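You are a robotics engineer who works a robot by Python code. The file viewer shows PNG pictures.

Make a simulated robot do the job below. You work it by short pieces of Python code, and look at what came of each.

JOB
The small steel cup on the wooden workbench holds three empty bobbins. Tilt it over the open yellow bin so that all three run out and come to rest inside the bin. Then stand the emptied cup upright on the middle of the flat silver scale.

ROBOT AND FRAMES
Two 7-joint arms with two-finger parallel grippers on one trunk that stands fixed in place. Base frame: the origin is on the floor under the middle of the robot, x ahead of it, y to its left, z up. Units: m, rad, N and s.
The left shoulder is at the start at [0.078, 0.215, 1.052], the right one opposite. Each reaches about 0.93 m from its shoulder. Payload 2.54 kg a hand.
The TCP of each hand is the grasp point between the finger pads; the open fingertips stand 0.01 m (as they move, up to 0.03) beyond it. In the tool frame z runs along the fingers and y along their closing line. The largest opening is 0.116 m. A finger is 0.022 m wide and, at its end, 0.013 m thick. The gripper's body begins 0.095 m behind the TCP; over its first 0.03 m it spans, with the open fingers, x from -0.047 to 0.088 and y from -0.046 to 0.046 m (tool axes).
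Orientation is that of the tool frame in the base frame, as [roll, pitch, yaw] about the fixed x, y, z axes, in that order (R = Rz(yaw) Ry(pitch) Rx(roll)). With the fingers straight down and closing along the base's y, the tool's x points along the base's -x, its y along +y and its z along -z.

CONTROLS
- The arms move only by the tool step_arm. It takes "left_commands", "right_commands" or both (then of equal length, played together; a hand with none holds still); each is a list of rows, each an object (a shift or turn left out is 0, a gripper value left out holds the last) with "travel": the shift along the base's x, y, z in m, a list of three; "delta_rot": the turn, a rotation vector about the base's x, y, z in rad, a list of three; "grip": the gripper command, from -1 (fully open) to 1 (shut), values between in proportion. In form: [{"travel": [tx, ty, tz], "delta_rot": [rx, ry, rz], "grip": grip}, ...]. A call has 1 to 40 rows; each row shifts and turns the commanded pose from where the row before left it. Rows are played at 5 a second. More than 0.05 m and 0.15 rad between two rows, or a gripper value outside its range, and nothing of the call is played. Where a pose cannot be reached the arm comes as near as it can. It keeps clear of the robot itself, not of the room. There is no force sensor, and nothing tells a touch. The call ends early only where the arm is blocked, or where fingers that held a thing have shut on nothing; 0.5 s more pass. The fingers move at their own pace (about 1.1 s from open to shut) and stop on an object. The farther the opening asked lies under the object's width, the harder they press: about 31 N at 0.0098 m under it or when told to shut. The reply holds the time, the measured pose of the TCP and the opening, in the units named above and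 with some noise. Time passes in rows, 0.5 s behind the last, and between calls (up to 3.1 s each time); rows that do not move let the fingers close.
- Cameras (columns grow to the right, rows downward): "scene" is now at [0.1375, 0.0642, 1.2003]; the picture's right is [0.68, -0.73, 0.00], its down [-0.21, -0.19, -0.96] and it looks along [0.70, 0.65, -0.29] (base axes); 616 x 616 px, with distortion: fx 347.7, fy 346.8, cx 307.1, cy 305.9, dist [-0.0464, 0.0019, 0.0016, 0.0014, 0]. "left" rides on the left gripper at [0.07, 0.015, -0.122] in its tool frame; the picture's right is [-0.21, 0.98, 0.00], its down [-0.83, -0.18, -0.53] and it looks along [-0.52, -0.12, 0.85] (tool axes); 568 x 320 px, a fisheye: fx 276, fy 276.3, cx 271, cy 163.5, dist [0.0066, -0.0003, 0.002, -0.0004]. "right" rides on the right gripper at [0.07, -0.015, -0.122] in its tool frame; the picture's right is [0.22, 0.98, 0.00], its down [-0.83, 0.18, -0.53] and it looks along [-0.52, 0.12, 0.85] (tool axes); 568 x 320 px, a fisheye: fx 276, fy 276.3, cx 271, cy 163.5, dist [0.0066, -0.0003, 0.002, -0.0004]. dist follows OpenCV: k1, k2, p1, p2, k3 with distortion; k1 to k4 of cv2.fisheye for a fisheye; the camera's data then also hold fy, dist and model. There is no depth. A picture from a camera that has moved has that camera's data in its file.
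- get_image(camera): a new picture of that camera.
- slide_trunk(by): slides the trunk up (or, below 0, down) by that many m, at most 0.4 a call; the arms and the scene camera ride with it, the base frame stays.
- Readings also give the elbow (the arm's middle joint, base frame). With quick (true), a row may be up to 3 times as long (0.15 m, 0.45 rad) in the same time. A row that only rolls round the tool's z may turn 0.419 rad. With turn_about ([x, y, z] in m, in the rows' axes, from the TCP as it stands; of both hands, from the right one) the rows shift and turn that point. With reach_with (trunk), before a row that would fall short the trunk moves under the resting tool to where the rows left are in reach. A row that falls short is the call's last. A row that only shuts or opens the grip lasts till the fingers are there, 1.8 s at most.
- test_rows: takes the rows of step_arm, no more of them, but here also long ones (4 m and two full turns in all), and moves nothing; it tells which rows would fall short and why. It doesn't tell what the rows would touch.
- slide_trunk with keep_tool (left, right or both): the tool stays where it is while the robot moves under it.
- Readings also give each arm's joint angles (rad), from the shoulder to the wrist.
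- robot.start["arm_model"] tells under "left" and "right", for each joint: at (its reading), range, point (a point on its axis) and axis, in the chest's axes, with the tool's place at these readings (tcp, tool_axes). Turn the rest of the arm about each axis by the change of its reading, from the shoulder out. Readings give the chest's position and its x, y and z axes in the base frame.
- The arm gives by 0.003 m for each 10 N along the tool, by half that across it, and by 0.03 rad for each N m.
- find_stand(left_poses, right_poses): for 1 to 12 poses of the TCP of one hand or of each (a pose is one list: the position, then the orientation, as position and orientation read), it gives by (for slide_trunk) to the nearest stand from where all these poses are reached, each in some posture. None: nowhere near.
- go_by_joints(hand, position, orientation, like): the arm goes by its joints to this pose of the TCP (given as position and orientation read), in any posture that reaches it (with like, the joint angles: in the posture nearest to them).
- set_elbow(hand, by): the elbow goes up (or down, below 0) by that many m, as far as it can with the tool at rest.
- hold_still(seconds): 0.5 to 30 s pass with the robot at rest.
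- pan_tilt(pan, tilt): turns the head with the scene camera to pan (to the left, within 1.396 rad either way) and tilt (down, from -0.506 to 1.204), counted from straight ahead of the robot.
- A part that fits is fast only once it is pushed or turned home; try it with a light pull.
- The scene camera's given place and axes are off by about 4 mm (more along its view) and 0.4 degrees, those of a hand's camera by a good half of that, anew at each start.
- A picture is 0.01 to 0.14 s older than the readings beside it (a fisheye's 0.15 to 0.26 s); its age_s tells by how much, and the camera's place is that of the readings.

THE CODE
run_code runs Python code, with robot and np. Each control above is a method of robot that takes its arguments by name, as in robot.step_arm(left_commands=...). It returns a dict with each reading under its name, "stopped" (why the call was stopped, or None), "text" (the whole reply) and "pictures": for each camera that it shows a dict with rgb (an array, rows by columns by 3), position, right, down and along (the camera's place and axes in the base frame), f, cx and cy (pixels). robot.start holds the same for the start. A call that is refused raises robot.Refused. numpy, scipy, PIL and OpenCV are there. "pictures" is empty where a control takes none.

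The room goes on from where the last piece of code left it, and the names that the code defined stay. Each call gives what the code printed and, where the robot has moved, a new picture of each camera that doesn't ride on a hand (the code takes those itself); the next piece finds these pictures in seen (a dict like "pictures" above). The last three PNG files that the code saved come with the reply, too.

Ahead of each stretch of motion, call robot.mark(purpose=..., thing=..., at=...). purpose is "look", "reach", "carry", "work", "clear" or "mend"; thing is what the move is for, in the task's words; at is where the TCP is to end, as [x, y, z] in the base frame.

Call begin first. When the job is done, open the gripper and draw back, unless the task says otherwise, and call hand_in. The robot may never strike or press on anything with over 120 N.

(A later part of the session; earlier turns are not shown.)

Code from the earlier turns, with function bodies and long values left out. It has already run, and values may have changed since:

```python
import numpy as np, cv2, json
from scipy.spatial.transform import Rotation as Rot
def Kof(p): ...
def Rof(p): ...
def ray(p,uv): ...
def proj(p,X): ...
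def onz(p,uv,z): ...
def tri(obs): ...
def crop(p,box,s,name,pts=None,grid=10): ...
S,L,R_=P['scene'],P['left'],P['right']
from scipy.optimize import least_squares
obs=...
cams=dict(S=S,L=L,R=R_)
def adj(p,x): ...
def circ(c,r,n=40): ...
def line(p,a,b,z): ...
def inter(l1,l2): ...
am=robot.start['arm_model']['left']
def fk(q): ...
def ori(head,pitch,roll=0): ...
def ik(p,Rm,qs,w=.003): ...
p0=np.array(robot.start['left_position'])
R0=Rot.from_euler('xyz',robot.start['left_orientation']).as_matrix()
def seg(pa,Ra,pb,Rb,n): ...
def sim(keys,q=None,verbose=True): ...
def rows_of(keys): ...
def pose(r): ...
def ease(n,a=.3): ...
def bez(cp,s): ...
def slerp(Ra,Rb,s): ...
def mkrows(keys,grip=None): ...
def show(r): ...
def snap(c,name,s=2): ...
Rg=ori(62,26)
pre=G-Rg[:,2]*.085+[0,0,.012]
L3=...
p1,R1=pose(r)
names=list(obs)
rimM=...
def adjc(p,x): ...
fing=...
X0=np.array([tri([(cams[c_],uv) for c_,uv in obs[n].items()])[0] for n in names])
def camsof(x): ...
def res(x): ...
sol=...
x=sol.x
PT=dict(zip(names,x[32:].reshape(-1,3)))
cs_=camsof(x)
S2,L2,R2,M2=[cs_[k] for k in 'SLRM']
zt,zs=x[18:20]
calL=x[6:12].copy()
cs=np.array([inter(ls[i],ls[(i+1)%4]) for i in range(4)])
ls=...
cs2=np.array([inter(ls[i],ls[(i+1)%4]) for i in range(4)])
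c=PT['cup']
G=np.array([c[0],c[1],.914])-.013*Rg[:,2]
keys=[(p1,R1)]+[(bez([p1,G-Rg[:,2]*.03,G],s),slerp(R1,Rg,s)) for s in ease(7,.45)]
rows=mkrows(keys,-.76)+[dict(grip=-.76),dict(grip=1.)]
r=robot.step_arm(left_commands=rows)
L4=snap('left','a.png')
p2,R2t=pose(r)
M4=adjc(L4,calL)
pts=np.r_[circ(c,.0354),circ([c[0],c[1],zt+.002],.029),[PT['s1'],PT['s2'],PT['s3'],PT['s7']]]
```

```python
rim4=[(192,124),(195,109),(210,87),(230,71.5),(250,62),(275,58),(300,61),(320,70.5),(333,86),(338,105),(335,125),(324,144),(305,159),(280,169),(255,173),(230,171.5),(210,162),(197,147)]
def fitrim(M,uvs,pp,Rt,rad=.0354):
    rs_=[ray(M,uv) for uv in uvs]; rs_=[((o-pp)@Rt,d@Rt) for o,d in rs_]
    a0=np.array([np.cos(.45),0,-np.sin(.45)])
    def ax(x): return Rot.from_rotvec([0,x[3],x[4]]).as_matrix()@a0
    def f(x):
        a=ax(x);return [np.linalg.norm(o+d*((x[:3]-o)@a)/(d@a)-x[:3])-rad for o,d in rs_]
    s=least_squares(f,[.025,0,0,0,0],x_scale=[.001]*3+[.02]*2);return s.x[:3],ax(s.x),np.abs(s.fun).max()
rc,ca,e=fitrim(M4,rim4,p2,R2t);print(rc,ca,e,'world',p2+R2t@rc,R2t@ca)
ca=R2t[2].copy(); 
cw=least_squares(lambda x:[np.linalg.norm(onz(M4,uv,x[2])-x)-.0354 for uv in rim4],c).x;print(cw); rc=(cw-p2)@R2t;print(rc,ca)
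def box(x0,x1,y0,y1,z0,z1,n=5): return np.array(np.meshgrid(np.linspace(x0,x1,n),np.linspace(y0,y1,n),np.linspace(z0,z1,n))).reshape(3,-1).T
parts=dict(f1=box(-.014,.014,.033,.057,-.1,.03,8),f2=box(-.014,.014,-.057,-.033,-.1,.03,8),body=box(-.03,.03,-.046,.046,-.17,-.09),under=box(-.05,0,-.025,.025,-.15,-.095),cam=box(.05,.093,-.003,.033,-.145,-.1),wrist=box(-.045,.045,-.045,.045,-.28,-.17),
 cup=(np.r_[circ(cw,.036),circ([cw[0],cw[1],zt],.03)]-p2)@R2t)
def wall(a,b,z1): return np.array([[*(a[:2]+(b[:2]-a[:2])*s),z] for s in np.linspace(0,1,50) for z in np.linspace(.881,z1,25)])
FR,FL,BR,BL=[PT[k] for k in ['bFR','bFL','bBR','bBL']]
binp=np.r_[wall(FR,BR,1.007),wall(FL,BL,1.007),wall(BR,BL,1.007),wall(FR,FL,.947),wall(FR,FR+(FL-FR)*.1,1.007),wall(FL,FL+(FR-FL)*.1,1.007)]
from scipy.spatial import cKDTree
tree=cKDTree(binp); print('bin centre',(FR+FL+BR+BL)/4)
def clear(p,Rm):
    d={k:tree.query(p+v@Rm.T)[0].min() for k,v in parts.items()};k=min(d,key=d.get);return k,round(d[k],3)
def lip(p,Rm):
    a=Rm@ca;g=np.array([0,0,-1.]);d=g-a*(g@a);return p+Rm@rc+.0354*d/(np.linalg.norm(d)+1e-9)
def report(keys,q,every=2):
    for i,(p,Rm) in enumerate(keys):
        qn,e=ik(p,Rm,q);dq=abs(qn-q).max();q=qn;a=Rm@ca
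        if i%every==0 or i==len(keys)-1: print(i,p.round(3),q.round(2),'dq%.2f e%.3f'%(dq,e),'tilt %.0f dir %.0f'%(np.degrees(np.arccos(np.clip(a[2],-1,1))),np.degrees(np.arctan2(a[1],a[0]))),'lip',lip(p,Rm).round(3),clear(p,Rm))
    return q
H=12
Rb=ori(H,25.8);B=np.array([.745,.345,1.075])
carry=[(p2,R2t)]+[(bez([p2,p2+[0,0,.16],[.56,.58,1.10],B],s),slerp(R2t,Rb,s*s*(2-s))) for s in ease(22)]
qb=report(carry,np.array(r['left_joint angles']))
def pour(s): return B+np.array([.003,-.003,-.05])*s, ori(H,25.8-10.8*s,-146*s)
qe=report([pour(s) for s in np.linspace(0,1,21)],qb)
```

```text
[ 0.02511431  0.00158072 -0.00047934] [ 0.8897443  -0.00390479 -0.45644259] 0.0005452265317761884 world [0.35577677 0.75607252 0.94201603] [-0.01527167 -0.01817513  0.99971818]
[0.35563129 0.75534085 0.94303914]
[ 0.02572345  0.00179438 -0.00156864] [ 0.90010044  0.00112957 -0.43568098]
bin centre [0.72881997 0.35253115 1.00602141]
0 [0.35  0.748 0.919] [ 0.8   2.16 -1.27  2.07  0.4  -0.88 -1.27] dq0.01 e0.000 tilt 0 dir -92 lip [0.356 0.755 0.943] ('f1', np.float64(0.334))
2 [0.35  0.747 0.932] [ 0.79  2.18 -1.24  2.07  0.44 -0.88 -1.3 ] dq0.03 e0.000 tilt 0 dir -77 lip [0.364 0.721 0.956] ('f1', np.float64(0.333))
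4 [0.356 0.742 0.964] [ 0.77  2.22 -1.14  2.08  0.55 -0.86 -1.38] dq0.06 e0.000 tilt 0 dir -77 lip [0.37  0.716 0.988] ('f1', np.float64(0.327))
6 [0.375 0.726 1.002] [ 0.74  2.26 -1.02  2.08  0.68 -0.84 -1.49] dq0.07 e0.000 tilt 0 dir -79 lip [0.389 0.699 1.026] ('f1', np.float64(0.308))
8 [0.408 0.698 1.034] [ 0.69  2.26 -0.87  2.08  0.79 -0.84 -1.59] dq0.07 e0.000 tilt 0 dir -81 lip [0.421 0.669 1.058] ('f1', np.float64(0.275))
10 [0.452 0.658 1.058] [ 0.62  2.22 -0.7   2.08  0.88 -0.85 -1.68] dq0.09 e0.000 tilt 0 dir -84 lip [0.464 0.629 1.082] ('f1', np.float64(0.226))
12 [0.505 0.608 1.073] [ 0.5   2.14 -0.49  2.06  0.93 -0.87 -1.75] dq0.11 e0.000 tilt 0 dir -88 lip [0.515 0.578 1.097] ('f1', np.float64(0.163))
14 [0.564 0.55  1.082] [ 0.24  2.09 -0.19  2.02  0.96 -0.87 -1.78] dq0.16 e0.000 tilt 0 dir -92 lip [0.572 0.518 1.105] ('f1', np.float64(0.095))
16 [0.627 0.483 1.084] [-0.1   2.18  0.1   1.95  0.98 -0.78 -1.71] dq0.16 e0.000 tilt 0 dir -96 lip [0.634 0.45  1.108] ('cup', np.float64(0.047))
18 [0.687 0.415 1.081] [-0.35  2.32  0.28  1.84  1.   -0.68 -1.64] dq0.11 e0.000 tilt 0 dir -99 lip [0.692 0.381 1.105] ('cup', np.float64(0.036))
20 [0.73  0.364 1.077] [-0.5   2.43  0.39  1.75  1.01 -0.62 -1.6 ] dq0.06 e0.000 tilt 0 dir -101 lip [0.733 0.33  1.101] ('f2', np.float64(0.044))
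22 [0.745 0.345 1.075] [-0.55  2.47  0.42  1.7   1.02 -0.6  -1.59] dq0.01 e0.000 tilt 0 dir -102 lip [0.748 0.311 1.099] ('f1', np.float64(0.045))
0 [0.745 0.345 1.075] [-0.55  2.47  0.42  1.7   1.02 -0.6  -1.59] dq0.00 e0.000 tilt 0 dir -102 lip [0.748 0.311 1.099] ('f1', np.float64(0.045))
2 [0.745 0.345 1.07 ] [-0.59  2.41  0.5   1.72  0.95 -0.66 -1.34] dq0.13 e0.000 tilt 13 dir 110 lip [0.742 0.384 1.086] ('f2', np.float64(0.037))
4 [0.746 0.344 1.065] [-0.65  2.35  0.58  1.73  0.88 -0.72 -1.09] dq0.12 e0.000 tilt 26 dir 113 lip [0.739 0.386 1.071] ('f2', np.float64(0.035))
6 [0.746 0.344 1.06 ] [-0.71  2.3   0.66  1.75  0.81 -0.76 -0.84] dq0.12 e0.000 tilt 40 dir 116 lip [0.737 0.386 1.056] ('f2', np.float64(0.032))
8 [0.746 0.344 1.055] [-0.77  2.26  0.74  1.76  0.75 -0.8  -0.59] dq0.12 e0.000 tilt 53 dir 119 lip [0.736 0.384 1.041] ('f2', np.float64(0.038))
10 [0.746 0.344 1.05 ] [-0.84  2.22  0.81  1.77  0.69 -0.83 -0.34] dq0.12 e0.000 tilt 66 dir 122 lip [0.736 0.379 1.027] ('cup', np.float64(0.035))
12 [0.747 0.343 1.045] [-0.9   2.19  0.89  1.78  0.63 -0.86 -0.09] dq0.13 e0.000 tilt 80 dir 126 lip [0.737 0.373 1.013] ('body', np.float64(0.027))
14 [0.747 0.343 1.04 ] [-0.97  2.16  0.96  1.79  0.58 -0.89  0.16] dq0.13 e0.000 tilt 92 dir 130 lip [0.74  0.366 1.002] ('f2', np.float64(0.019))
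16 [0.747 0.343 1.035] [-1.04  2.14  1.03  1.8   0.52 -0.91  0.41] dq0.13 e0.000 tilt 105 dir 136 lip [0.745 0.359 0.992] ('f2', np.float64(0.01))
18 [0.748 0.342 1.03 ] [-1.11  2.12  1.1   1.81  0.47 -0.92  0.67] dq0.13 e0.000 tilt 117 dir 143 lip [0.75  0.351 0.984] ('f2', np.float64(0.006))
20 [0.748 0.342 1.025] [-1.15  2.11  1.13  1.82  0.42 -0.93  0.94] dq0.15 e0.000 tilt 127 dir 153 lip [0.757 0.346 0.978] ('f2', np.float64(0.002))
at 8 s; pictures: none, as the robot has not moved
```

```python
def mkplan(H,B,dE,pe=15,ro=-144):
    Rb=ori(H,25.8);B=np.array(B)
    carry=[(p2,R2t)]+[(bez([p2,p2+[0,0,.16],[.56,.58,1.10],B],s),slerp(R2t,Rb,s*s*(2-s))) for s in ease(22)]
    def pour(s): return B+np.array([dE[0]*s,dE[1]*s*s,dE[2]*s]), ori(H,25.8+(pe-25.8)*s,ro*s)
    return carry,pour
for H in (2,-5):
    carry,pour=mkplan(H,[.74,.335,1.075],[0,.018,-.048])
    qb=report(carry,np.array(r['left_joint angles']),50)
    qe=report([pour(s) for s in np.linspace(0,1,21)],qb)
    keys=carry[::2]+[pour(s) for s in np.linspace(0,1,9)[1:]]+[pour(s) for s in np.linspace(1,0,9)[1:]]+[(np.array([.375,.552,1.03]),ori(10,25.8)),(np.array([.375,.552,.937]),ori(10,25.8))]
    print(robot.test_rows(left_commands=rows_of(keys))['text'])
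```

```text
0 [0.35  0.748 0.919] [ 0.8   2.16 -1.27  2.07  0.4  -0.88 -1.27] dq0.01 e0.000 tilt 0 dir -92 lip [0.356 0.755 0.943] ('f1', np.float64(0.334))
22 [0.74  0.335 1.075] [-0.5   2.42  0.37  1.72  1.06 -0.41 -1.75] dq0.01 e0.000 tilt 0 dir -112 lip [0.737 0.301 1.099] ('cup', np.float64(0.039))
0 [0.74  0.335 1.075] [-0.5   2.42  0.37  1.72  1.06 -0.41 -1.75] dq0.00 e0.000 tilt 0 dir -112 lip [0.737 0.301 1.099] ('cup', np.float64(0.039))
2 [0.74  0.335 1.07 ] [-0.56  2.34  0.47  1.73  0.99 -0.49 -1.51] dq0.12 e0.000 tilt 13 dir 100 lip [0.743 0.374 1.086] ('cup', np.float64(0.038))
4 [0.74  0.336 1.065] [-0.62  2.27  0.57  1.75  0.92 -0.54 -1.28] dq0.12 e0.000 tilt 26 dir 103 lip [0.741 0.378 1.072] ('cup', np.float64(0.039))
6 [0.74  0.337 1.061] [-0.69  2.21  0.66  1.76  0.86 -0.59 -1.04] dq0.12 e0.000 tilt 39 dir 106 lip [0.738 0.379 1.057] ('cup', np.float64(0.037))
8 [0.74  0.338 1.056] [-0.76  2.16  0.75  1.77  0.8  -0.62 -0.8 ] dq0.12 e0.000 tilt 52 dir 109 lip [0.736 0.379 1.043] ('cup', np.float64(0.035))
10 [0.74  0.34  1.051] [-0.83  2.12  0.83  1.79  0.74 -0.65 -0.56] dq0.12 e0.000 tilt 66 dir 112 lip [0.736 0.377 1.028] ('cup', np.float64(0.032))
12 [0.74  0.341 1.046] [-0.9   2.08  0.91  1.79  0.69 -0.67 -0.31] dq0.12 e0.000 tilt 79 dir 116 lip [0.736 0.373 1.015] ('cup', np.float64(0.03))
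14 [0.74  0.344 1.041] [-0.98  2.05  0.99  1.8   0.64 -0.68 -0.06] dq0.13 e0.000 tilt 91 dir 120 lip [0.737 0.369 1.004] ('f2', np.float64(0.028))
16 [0.74  0.347 1.037] [-1.05  2.02  1.06  1.81  0.59 -0.68  0.19] dq0.13 e0.000 tilt 104 dir 125 lip [0.74  0.364 0.994] ('cam', np.float64(0.019))
18 [0.74  0.35  1.032] [-1.12  2.    1.14  1.81  0.54 -0.69  0.44] dq0.13 e0.000 tilt 115 dir 132 lip [0.744 0.359 0.986] ('cam', np.float64(0.004))
20 [0.74  0.353 1.027] [-1.15  1.99  1.15  1.82  0.48 -0.67  0.73] dq0.15 e0.000 tilt 126 dir 141 lip [0.749 0.356 0.98 ] ('cam', np.float64(0.002))
every row is in reach
0 [0.35  0.748 0.919] [ 0.8   2.16 -1.27  2.07  0.4  -0.88 -1.27] dq0.01 e0.000 tilt 0 dir -92 lip [0.356 0.755 0.943] ('f1', np.float64(0.334))
22 [0.74  0.335 1.075] [-0.47  2.43  0.29  1.69  1.21 -0.23 -1.95] dq0.01 e0.000 tilt 0 dir -119 lip [0.732 0.301 1.099] ('cup', np.float64(0.038))
0 [0.74  0.335 1.075] [-0.47  2.43  0.29  1.69  1.21 -0.23 -1.95] dq0.00 e0.000 tilt 0 dir -119 lip [0.732 0.301 1.099] ('cup', np.float64(0.038))
2 [0.74  0.335 1.07 ] [-0.53  2.32  0.41  1.7   1.13 -0.32 -1.72] dq0.12 e0.000 tilt 13 dir 93 lip [0.748 0.373 1.086] ('cup', np.float64(0.038))
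4 [0.74  0.336 1.065] [-0.6   2.24  0.53  1.72  1.05 -0.39 -1.48] dq0.12 e0.000 tilt 26 dir 96 lip [0.746 0.377 1.072] ('cup', np.float64(0.039))
6 [0.74  0.337 1.061] [-0.67  2.17  0.63  1.73  0.99 -0.44 -1.24] dq0.12 e0.000 tilt 39 dir 99 lip [0.743 0.379 1.057] ('cup', np.float64(0.038))
8 [0.74  0.338 1.056] [-0.74  2.12  0.73  1.74  0.92 -0.47 -1.  ] dq0.12 e0.000 tilt 52 dir 102 lip [0.742 0.379 1.043] ('cup', np.float64(0.036))
10 [0.74  0.34  1.051] [-0.82  2.07  0.83  1.75  0.87 -0.49 -0.76] dq0.12 e0.000 tilt 66 dir 105 lip [0.74  0.377 1.028] ('cup', np.float64(0.032))
12 [0.74  0.341 1.046] [-0.9   2.03  0.91  1.76  0.81 -0.51 -0.51] dq0.13 e0.000 tilt 79 dir 109 lip [0.74  0.374 1.015] ('cup', np.float64(0.03))
14 [0.74  0.344 1.041] [-0.98  2.    1.    1.77  0.76 -0.52 -0.25] dq0.13 e0.000 tilt 91 dir 113 lip [0.74  0.369 1.004] ('cup', np.float64(0.028))
16 [0.74  0.347 1.037] [-1.06  1.98  1.08  1.77  0.71 -0.52  0.  ] dq0.13 e0.000 tilt 104 dir 118 lip [0.742 0.363 0.994] ('cam', np.float64(0.021))
18 [0.74  0.35  1.032] [-1.14  1.96  1.16  1.78  0.66 -0.52  0.26] dq0.13 e0.000 tilt 115 dir 125 lip [0.745 0.358 0.986] ('cam', np.float64(0.002))
20 [0.74  0.353 1.027] [-1.15  1.95  1.15  1.78  0.59 -0.5   0.57] dq0.16 e0.000 tilt 126 dir 134 lip [0.749 0.355 0.98 ] ('cam', np.float64(0.001))
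every row is in reach
at 8 s; pictures: scene
```

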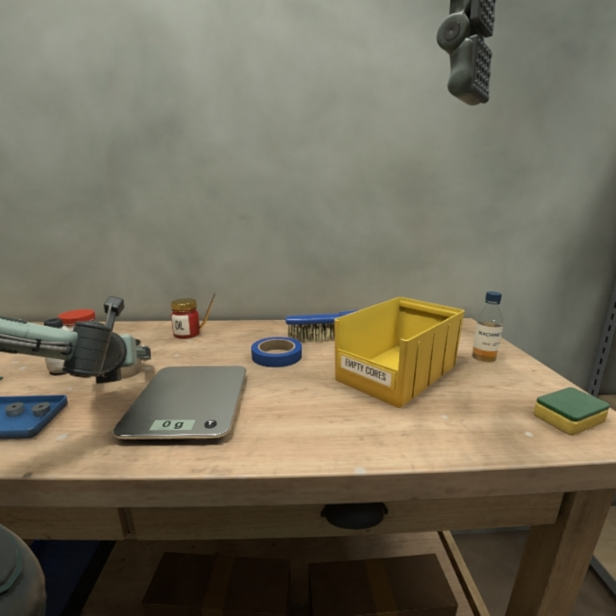

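```python
import itertools
out=[]
for H,bx,by,ez,pe in itertools.product((-4,0,4),(.70,.71,.72,.735),(.34,.348),(1.03,1.04,1.05),(10,16)):
    ro=-np.degrees(np.arccos((np.cos(np.radians(126))-.4357*np.sin(np.radians(pe)))/(.9*np.cos(np.radians(pe)))))
    _,pour=mkplan(H,[bx,.333,1.075],[0,by-.333,ez-1.075],pe,ro)
    cl=min((clear(*pour(s)) for s in (.6,.7,.8,.87,.94,1)),key=lambda a:a[1])
    if cl[1]>=.018: out.append((ez,-bx,H,by,pe,round(ro),cl))
for o in sorted(out): print(o)
```

```text
(1.05, -0.72, 4, 0.348, 16, -145, ('cam', np.float64(0.019)))
(1.05, -0.71, 0, 0.348, 16, -145, ('f2', np.float64(0.018)))
(1.05, -0.71, 4, 0.348, 10, -138, ('f2', np.float64(0.018)))
(1.05, -0.71, 4, 0.348, 16, -145, ('f2', np.float64(0.02)))
(1.05, -0.7, -4, 0.348, 10, -138, ('f2', np.float64(0.019)))
(1.05, -0.7, 0, 0.348, 10, -138, ('f2', np.float64(0.019)))
(1.05, -0.7, 0, 0.348, 16, -145, ('f2', np.float64(0.018)))
(1.05, -0.7, 4, 0.348, 16, -145, ('f2', np.float64(0.02)))
at 8 s; pictures: none, as the robot has not moved
```

```python
out=[]
for H,bx,by,ez,pe in itertools.product((0,4),(.695,.705,.715),(.355,.363),(1.025,1.035,1.045),(12,18)):
    ro=-np.degrees(np.arccos((np.cos(np.radians(126))-.4357*np.sin(np.radians(pe)))/(.9*np.cos(np.radians(pe)))))
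    _,pour=mkplan(H,[bx,.328,1.075],[0,by-.328,ez-1.075],pe,ro)
    cl=min((clear(*pour(s)) for s in (.6,.7,.8,.87,.94,1)),key=lambda a:a[1])
    if cl[1]>=.017: out.append((ez,-bx,H,by,pe,round(ro),cl))
for o in sorted(out): print(o)
```

```text
(1.025, -0.705, 0, 0.363, 18, -148, ('cup', np.float64(0.018)))
(1.025, -0.695, 0, 0.363, 18, -148, ('f2', np.float64(0.017)))
(1.035, -0.715, 4, 0.355, 18, -148, ('f2', np.float64(0.02)))
(1.035, -0.715, 4, 0.363, 18, -148, ('cam', np.float64(0.02)))
(1.035, -0.705, 0, 0.355, 18, -148, ('f2', np.float64(0.02)))
(1.035, -0.705, 0, 0.363, 12, -140, ('f2', np.float64(0.02)))
(1.035, -0.705, 0, 0.363, 18, -148, ('cup', np.float64(0.021)))
(1.035, -0.705, 4, 0.355, 18, -148, ('f2', np.float64(0.017)))
(1.035, -0.705, 4, 0.363, 12, -140, ('f2', np.float64(0.017)))
(1.035, -0.705, 4, 0.363, 18, -148, ('cup', np.float64(0.021)))
(1.035, -0.695, 0, 0.355, 18, -148, ('f2', np.float64(0.02)))
(1.035, -0.695, 0, 0.363, 12, -140, ('f2', np.float64(0.02)))
(1.035, -0.695, 0, 0.363, 18, -148, ('f2', np.float64(0.022)))
(1.035, -0.695, 4, 0.355, 18, -148, ('f2', np.float64(0.018)))
(1.035, -0.695, 4, 0.363, 18, -148, ('f2', np.float64(0.021)))
(1.045, -0.715, 0, 0.355, 18, -148, ('cam', np.float64(0.019)))
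(1.045, -0.715, 0, 0.363, 18, -148, ('cam', np.float64(0.019)))
(1.045, -0.715, 4, 0.355, 12, -140, ('cam', np.float64(0.017)))
(1.045, -0.715, 4, 0.355, 18, -148, ('f2', np.float64(0.023)))
(1.045, -0.715, 4, 0.363, 12, -140, ('cam', np.float64(0.017)))
(1.045, -0.715, 4, 0.363, 18, -148, ('cam', np.float64(0.023)))
(1.045, -0.705, 0, 0.355, 12, -140, ('cam', np.float64(0.022)))
(1.045, -0.705, 0, 0.355, 18, -148, ('f2', np.float64(0.021)))
(1.045, -0.705, 0, 0.363, 12, -140, ('cam', np.float64(0.023)))
(1.045, -0.705, 0, 0.363, 18, -148, ('cup', np.float64(0.026)))
(1.045, -0.705, 4, 0.355, 12, -140, ('f2', np.float64(0.019)))
(1.045, -0.705, 4, 0.355, 18, -148, ('f2', np.float64(0.023)))
(1.045, -0.705, 4, 0.363, 12, -140, ('f2', np.float64(0.023)))
(1.045, -0.705, 4, 0.363, 18, -148, ('cup', np.float64(0.025)))
(1.045, -0.695, 0, 0.355, 12, -140, ('f2', np.float64(0.021)))
(1.045, -0.695, 0, 0.355, 18, -148, ('f2', np.float64(0.021)))
(1.045, -0.695, 0, 0.363, 12, -140, ('f2', np.float64(0.025)))
(1.045, -0.695, 0, 0.363, 18, -148, ('cup', np.float64(0.026)))
(1.045, -0.695, 4, 0.355, 12, -140, ('f2', np.float64(0.019)))
(1.045, -0.695, 4, 0.355, 18, -148, ('f2', np.float64(0.023)))
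(1.045, -0.695, 4, 0.363, 12, -140, ('f2', np.float64(0.022)))
(1.045, -0.695, 4, 0.363, 18, -148, ('cup', np.float64(0.025)))
at 8 s; pictures: none, as the robot has not moved
```

```python
carry,pour=mkplan(3,[.712,.328,1.075],[0,.03,-.038],18,-148)
print(min((clear(*k) for k in carry),key=lambda a:a[1]))
keys=carry[::2]+[pour(s) for s in np.linspace(0,1,13)[1:]]
t=robot.test_rows(left_commands=rows_of(keys))['text'];print(t)
cmd_off=pre-p1   # commanded pose minus my bookkeeping
carry[0]=(G+cmd_off,R2t)
rows=mkrows(carry)
if 'every row' in t:
    robot.mark(purpose='carry',thing='small steel cup',at=carry[-1][0].tolist())
    r=robot.step_arm(left_commands=rows);show(r);print(Rot.from_matrix(carry[-1][1]).as_euler('xyz'))
    L5=snap('left','a.png');S5=snap('scene','b.png')
    M5=adjc(L5,calL);p5,R5=pose(r)
    crop(M5,(0,0,568,320),2,'a.png',proj(M5,np.r_[binp[binp[:,2]>1.0065],p5+parts['cup'][:40]@R5.T]),grid=0)
```

```text
('cup', np.float64(0.035))
every row is in reach
22 rows; max 0.046 0.08
{'t': 10.4, 'stopped': 'stopped in row 8 (left hand): the held thing left the tool; the commanded pose is now the measured one', 'left_position': [0.4071, 0.701, 1.0311], 'left_orientation': [-3.136, -1.115, 0.907], 'left_opening': 0.0002, 'left_joint angles': [0.7, 2.264, -0.887, 2.075, 0.798, -0.805, -1.613], 'left_elbow': [-0.0494, 0.4914, 1.2229], 'chest position': [0.0479, -0.0002, 1.0526]}
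[ 3.14159265 -1.12050138  0.05235988]
at 11 s; pictures: scene, b.png, a.png
```

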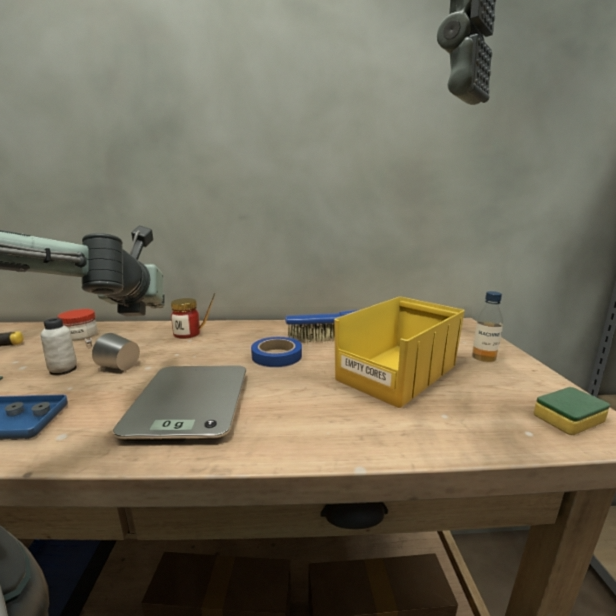

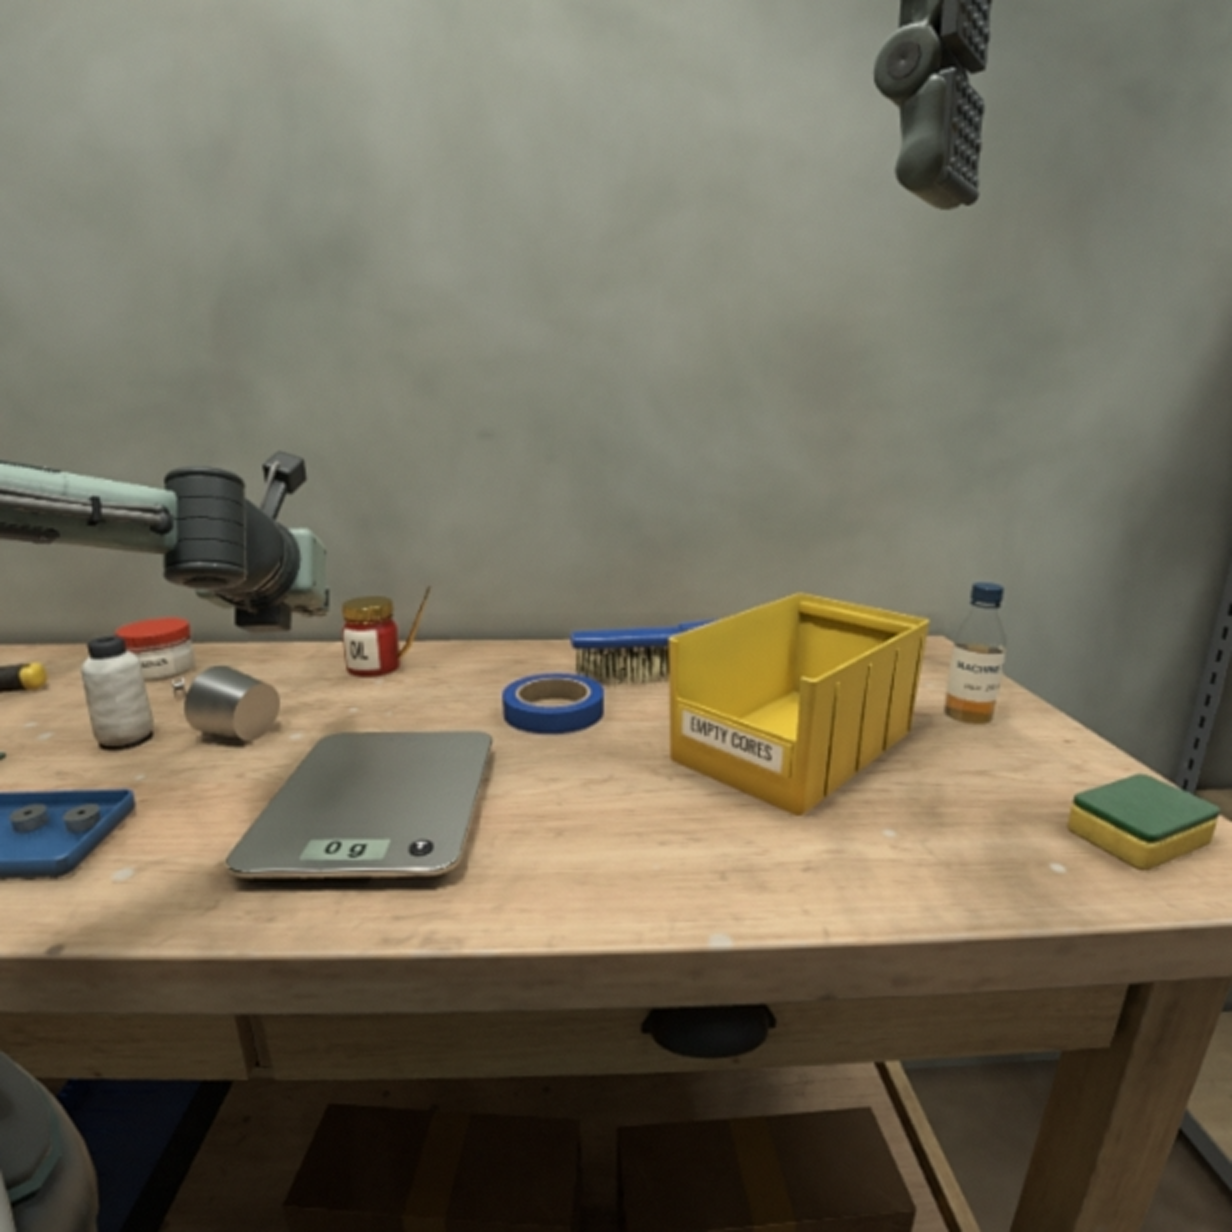

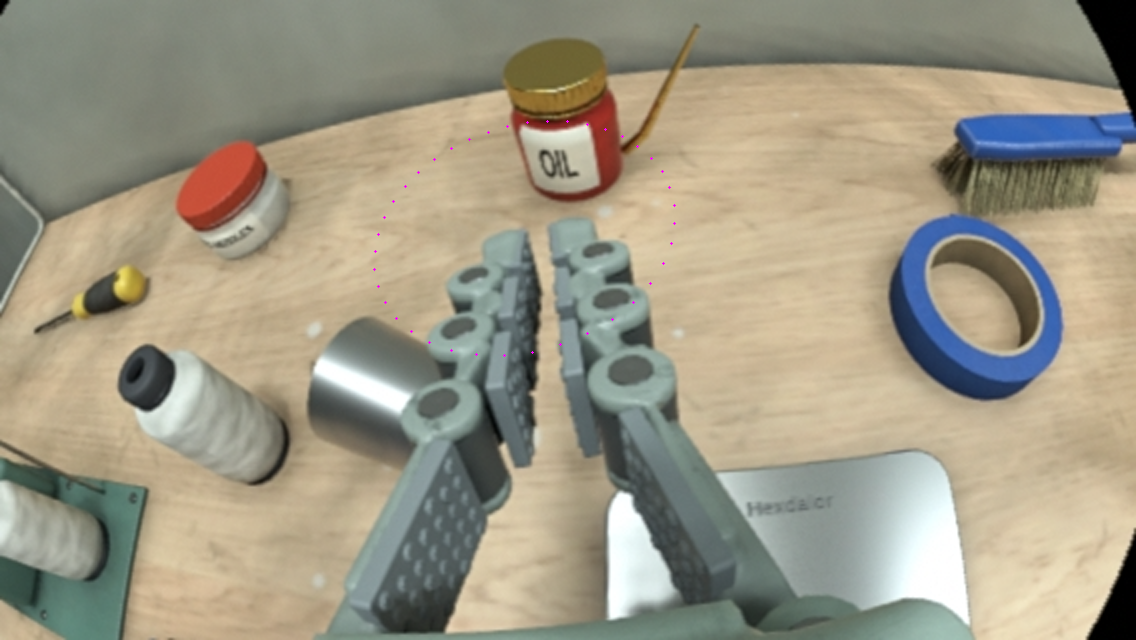

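```python
rr=robot.get_image(camera='left');print(rr['text'])
L6=snap('left','a.png');S6=robot.get_image(camera='scene')['pictures']['scene'];R6=snap('right','c.png')
crop(S6,(0,290,260,420),5,'b.png')
```

```text
taken
at 12 s; pictures: a.png, c.png, b.png
```

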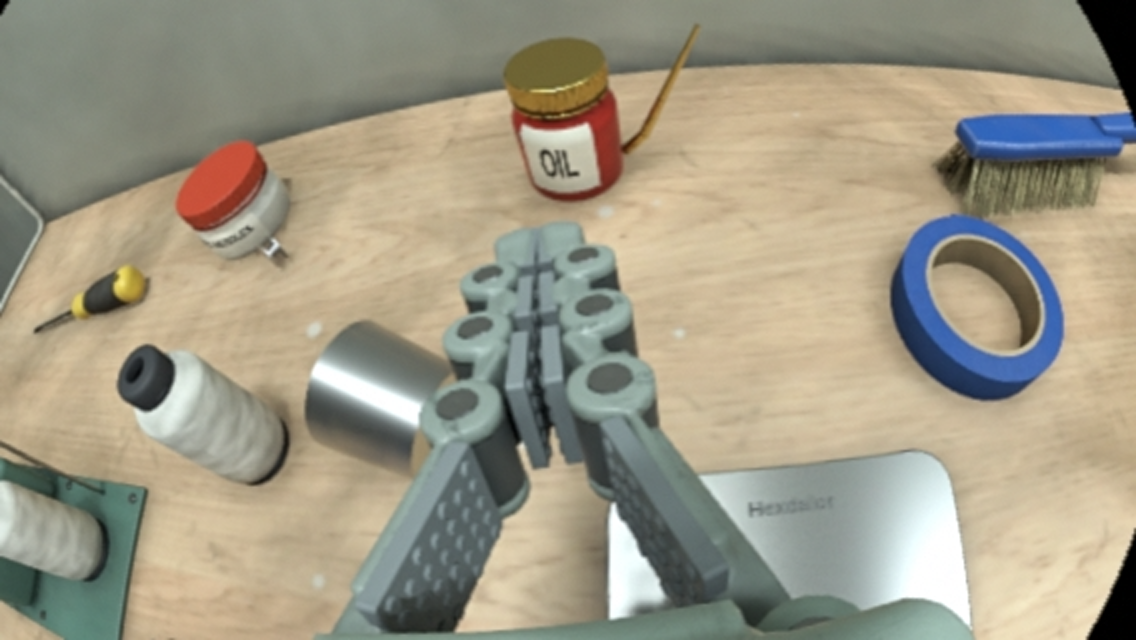

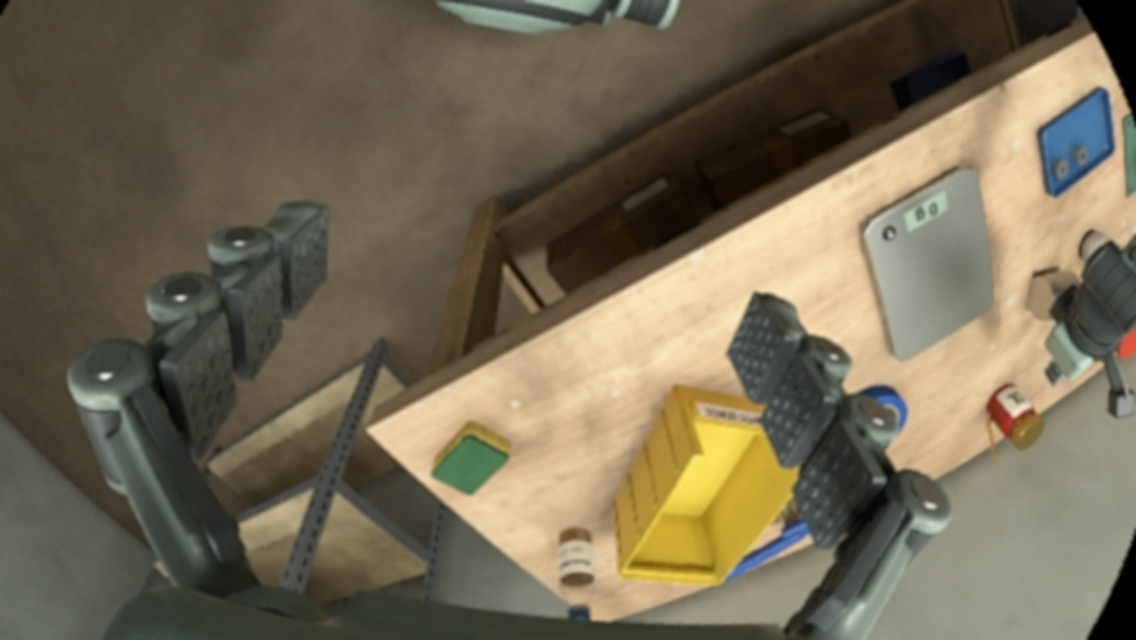

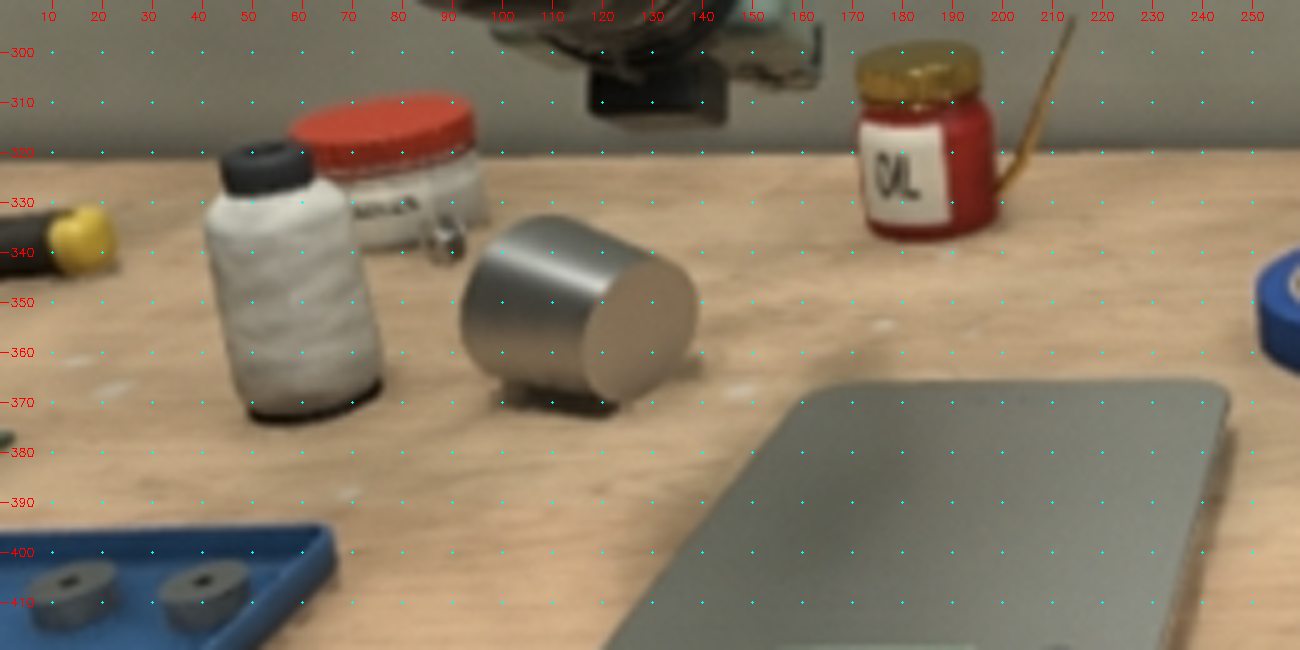

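```python
L7=robot.get_image(camera='left')['pictures']['left'];S7=robot.get_image(camera='scene')['pictures']['scene']
def tl(M,pp,Rt,uv,xx):
    o,d=ray(M,uv);o=(o-pp)@Rt;d=d@Rt;return (o+d*(xx-o[0])/d[0]).round(4)
print('cam in tool',(L4['position']-p2)@R2t,(L3['position']-p1)@R1,(L6['position']-p5)@R5)
for uv in [(361,114.3),(379,137),(403.5,169.5),(179.5,150),(164,177),(144.5,214.5),(342,100)]: print('held',tl(M4,p2,R2t,uv,.0118))
M6=adjc(L7,calL)
for uv in [(291,127),(296.5,153),(304.5,188.5),(243.5,136),(237,163.5),(227.5,201.5),(278,112),(258,116)]: print('shut',tl(M6,p5,R5,uv,.0118))
crop(L4,(120,50,440,320),4,'a.png')
crop(L7,(50,60,250,250),6,'b.png')
crop(S7,(35,300,155,385),10,'c.png')
```

```text
cam in tool [ 0.06923224  0.01532482 -0.12294941] [ 0.06917124  0.01557703 -0.12019045] [ 0.06956883  0.01710937 -0.12262409]
held [ 0.0118  0.048  -0.0005]
held [ 0.0118  0.0486 -0.0252]
held [ 0.0118  0.0493 -0.0497]
held [ 0.0118 -0.0462 -0.0004]
held [ 0.0118 -0.0466 -0.025 ]
held [ 0.0118 -0.0467 -0.0502]
held [0.0118 0.0437 0.0226]
shut [0.0118 0.015  0.0012]
shut [ 0.0118  0.0156 -0.0245]
shut [ 0.0118  0.0165 -0.0485]
shut [ 0.0118 -0.0091  0.0017]
shut [ 0.0118 -0.0097 -0.024 ]
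shut [ 0.0118 -0.0105 -0.0485]
shut [0.0118 0.009  0.0244]
shut [ 0.0118 -0.0026  0.0245]
at 12 s; pictures: a.png, b.png, c.png
```

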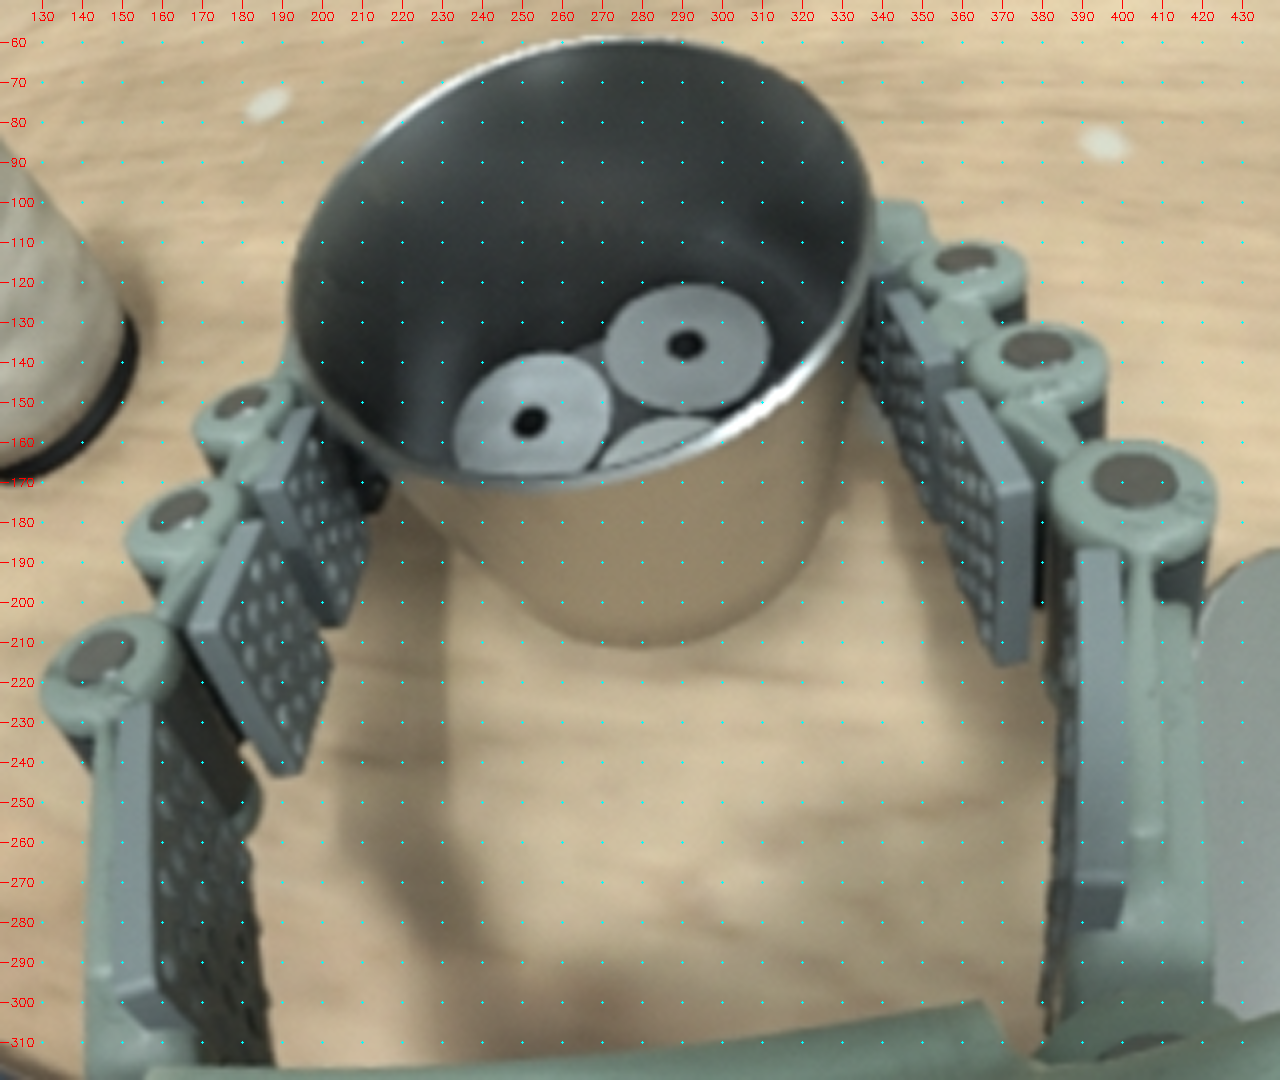

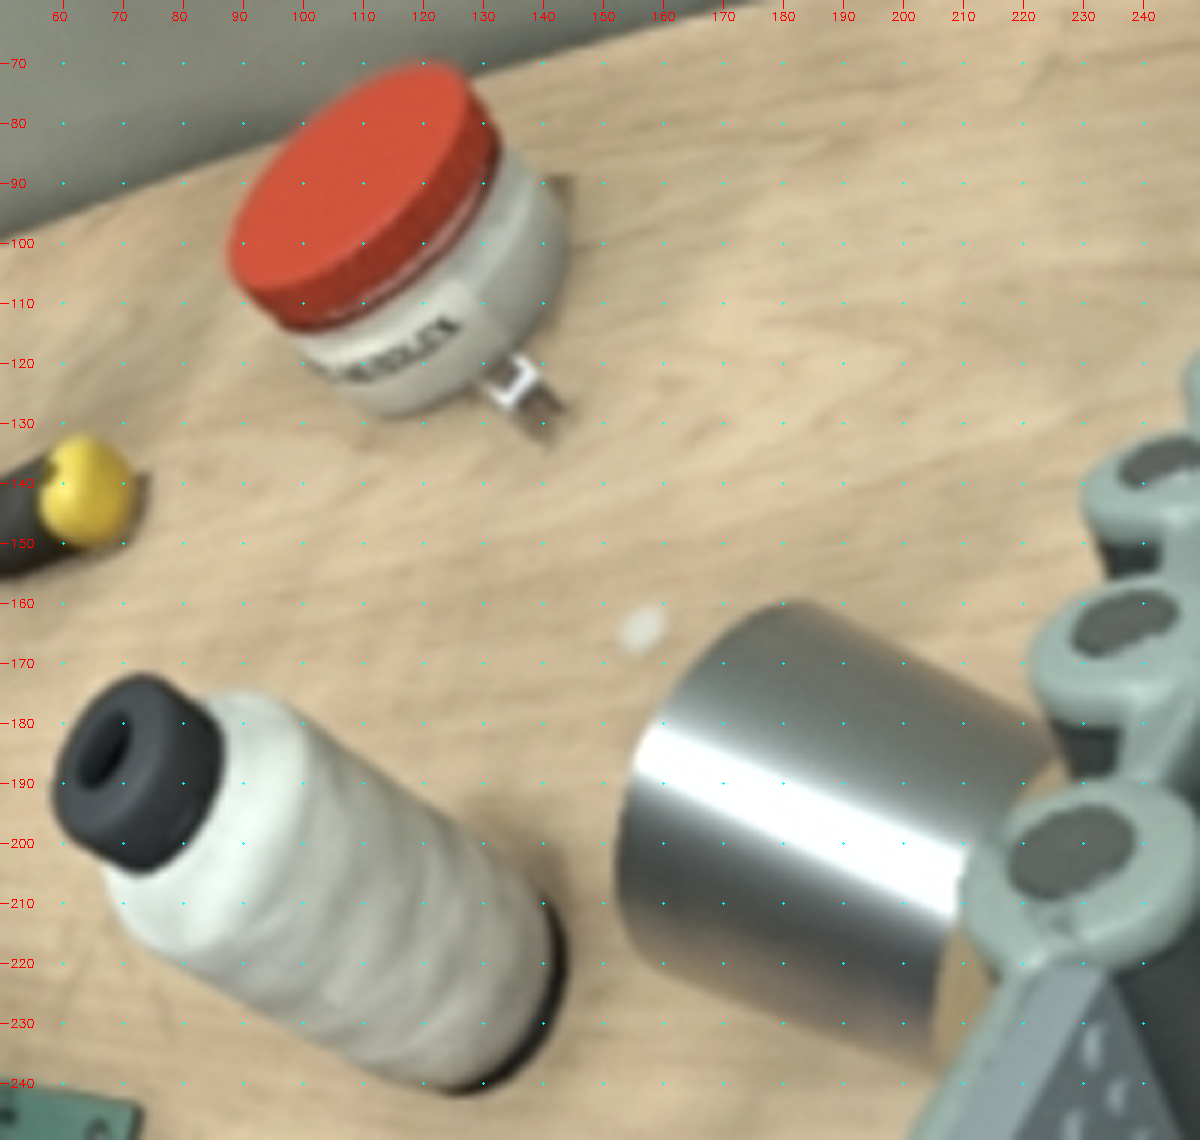

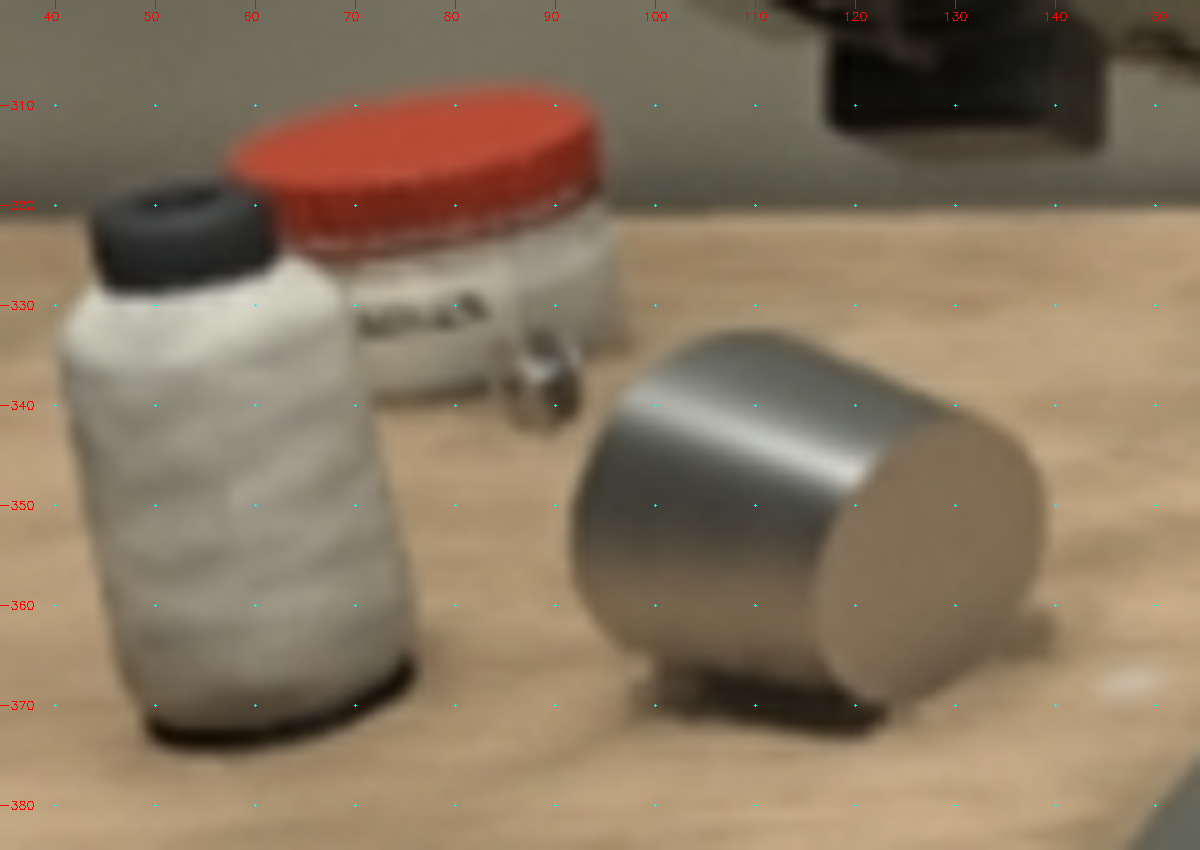

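```python
botS=[(116,361),(117.5,354),(121,347),(126,342.5),(131,341.3),(136,344),(139,351),(137.5,358),(133,365),(128,368.8),(123.5,369.8),(118.5,367)]
rimS=[(110,332.4),(104,333.8),(98,338.5),(93.5,346),(91.5,354),(93,360),(97,364.5)]
rimL=[(182,159.3),(173,162.5),(164,171),(157,182),(153,194),(152,205),(154,215),(158,221.5)]
botL=[(205,232),(207,219),(218,193),(223,187.5)]
def circ3(c,a,r,n=360):
    u=np.cross(a,[0.1,0.02,1.]);u/=np.linalg.norm(u);v=np.cross(a,u);t=np.linspace(0,2*np.pi,n,endpoint=False)
    return c+r*(np.outer(np.cos(t),u)+np.outer(np.sin(t),v))
def axv(h,e): return np.array([np.cos(e)*np.cos(h),np.cos(e)*np.sin(h),np.sin(e)])
def dcurve(M,X,uvs):
    q=proj(M,X);out=[]
    for uv in uvs:
        i=np.argmin(((q-uv)**2).sum(1));t=q[(i+1)%len(q)]-q[i-1];t/=np.linalg.norm(t);w=uv-q[i];out.append(t[0]*w[1]-t[1]*w[0])
    return out
def f(x):
    a=axv(x[3],x[4]);b=circ3(x[:3],a,x[5]);m=circ3(x[:3]+a*x[6],a,x[7])
    return dcurve(S2,b,botS)+dcurve(S2,m,rimS)+dcurve(M6,m,rimL)+dcurve(M6,b,botL)+[(x[6]-.0605)/.001,(x[7]-.0354)/.0005]
s=least_squares(f,[.365,.76,.91,1.9,.1,.028,.06,.0354],x_scale=[.001]*3+[.02]*2+[.001]*3)
print(s.x.round(4),np.degrees(s.x[3:5]),np.abs(s.fun).max());lie=s.x.copy()
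print('bobbin',tri([(S2,(88.5,337.8)),(M6,(136.3,125.3))]))
print('jar lid',tri([(S2,(75.5,313.5)),(M6,(107.5,88.5))]))
print('spool',tri([(S2,(52.5,319.5)),(M6,(66.5,184.5))]))
print(np.linalg.norm(np.array(am['point'][3])-am['point'][1]),np.linalg.norm(np.array(am['point'][5])-am['point'][3]))
qn=np.array(r['left_joint angles'])
a=axv(*lie[3:5]);Gc=lie[:3]+a*.036
for pit in (90,95,100,104,108):
    q,e=ik(Gc,ori(np.degrees(lie[3]),pit),qn,3e-4);print(pit,q.round(2),round(e,4),fk(q)[2][[3,5]].round(3).tolist())
```

```text
[0.368  0.7629 0.9103 1.9762 0.1033 0.0295 0.0595 0.0354] [113.22813445   5.919123  ] 0.9827252552611077
bobbin (array([0.3541, 0.9871, 0.8926]), [[0.1, 0.0], [-0.1, -0.0]])
jar lid (array([0.3522, 1.0596, 0.9395]), [[0.5, 0.4], [-0.9, -0.2]])
spool (array([0.2673, 0.8585, 0.9908]), [[0.2, 0.1], [-0.3, -0.1]])
0.3505721751651149 0.34059091297332056
90 [-0.2   1.84 -0.05  0.81  1.94 -1.57 -1.91] 0.0 [[0.116, 0.552, 1.14], [0.354, 0.796, 1.149]]
95 [-0.35  1.86  0.02  0.68  2.09 -1.61 -2.  ] 0.0 [[0.131, 0.55, 1.14], [0.346, 0.815, 1.148]]
100 [-0.56  1.88  0.12  0.52  2.25 -1.66 -2.1 ] 0.0 [[0.152, 0.548, 1.134], [0.338, 0.833, 1.145]]
104 [-0.84  1.9   0.27  0.32  2.4  -1.75 -2.2 ] 0.0 [[0.18, 0.544, 1.118], [0.331, 0.848, 1.142]]
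108 [ 1.79  1.23 -0.72  0.12  0.76 -1.94 -2.27] 0.0048 [[0.202, 0.54, 1.096], [0.322, 0.856, 1.138]]
at 12 s; pictures: none, as the robot has not moved
```

```python
hl=np.degrees(lie[3]); al=axv(*lie[3:5]); Gc=lie[:3]+al*.035
Rl=ori(hl,101); Gl=Gc-.003*Rl[:,2]
hov=Gl+np.array([.002,-.005,.072]); Rh=ori(hl,92)
keys=[(p5,R5)]+[(bez([p5,[.375,.775,1.04],hov],s),slerp(R5,Rh,s)) for s in ease(15)]
def qtrack(keys,q,every=3):
    for i,(p,Rm) in enumerate(keys):
        qn,e=ik(p,Rm,q);dq=abs(qn-q).max();q=qn
        if i%every==0 or i==len(keys)-1: print(i,np.round(p,3),q.round(2),'elb',fk(q)[2][3].round(2),'dq%.2f e%.3f'%(dq,e))
    return q
q=qtrack(keys+seg(hov,Rh,Gl,Rl,4),qn)
full=keys+seg(hov,Rh,Gl,Rl,3)+[(Gl+[0,-.01,.035],ori(hl,80)),(np.array([.355,.76,.96]),ori(52,17)),(np.array([.355,.757,.917]),ori(52,17))]
t=robot.test_rows(left_commands=rows_of(full))['text'];print(t)
rows=mkrows(keys,-.76)
if 'every row' in t:
    robot.mark(purpose='mend',thing='small steel cup',at=Gl.tolist())
    r=robot.step_arm(left_commands=rows);show(r);print(hov,Rot.from_matrix(Rh).as_euler('xyz'))
    L8=snap('left','a.png')
```

```text
0 [0.407 0.701 1.031] [ 0.7   2.26 -0.89  2.07  0.79 -0.8  -1.61] elb [-0.05  0.49  1.22] dq0.01 e0.000
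3 [0.399 0.718 1.032] [ 0.64  2.26 -0.81  1.97  1.07 -0.86 -1.71] elb [-0.04  0.49  1.23] dq0.14 e0.000
6 [0.385 0.748 1.029] [ 0.55  2.17 -0.65  1.69  1.46 -1.09 -1.86] elb [-0.01  0.51  1.22] dq0.11 e0.000
9 [0.372 0.771 1.019] [ 0.38  2.05 -0.45  1.34  1.7  -1.36 -1.91] elb [0.04 0.53 1.2 ] dq0.12 e0.000
12 [0.361 0.786 1.   ] [ 0.    1.97 -0.17  0.92  1.92 -1.59 -1.95] elb [0.1  0.54 1.19] dq0.15 e0.000
15 [0.356 0.79  0.989] [-0.31  1.97 -0.    0.65  2.1  -1.7  -1.99] elb [0.14 0.54 1.18] dq0.04 e0.000
18 [0.355 0.794 0.935] [-0.49  1.9   0.09  0.54  2.21 -1.68 -2.08] elb [0.15 0.55 1.14] dq0.08 e0.000
19 [0.354 0.795 0.917] [-0.61  1.88  0.15  0.48  2.28 -1.69 -2.12] elb [0.16 0.55 1.13] dq0.12 e0.000
every row is in reach
15 rows; max 0.011 0.13
{'t': 15.3, 'stopped': None, 'left_position': [0.3567, 0.7892, 0.9895], 'left_orientation': [3.136, 0.039, 1.973], 'left_opening': 0.1023, 'left_joint angles': [-0.297, 1.969, 0.005, 0.656, 2.082, -1.7, -1.988], 'left_elbow': [0.1372, 0.5388, 1.1747], 'chest position': [0.048, -0.0001, 1.0526]}
[0.35608874 0.79042806 0.98885592] [-3.14159265  0.03490659  1.97620375]
at 15 s; pictures: scene, a.png
```

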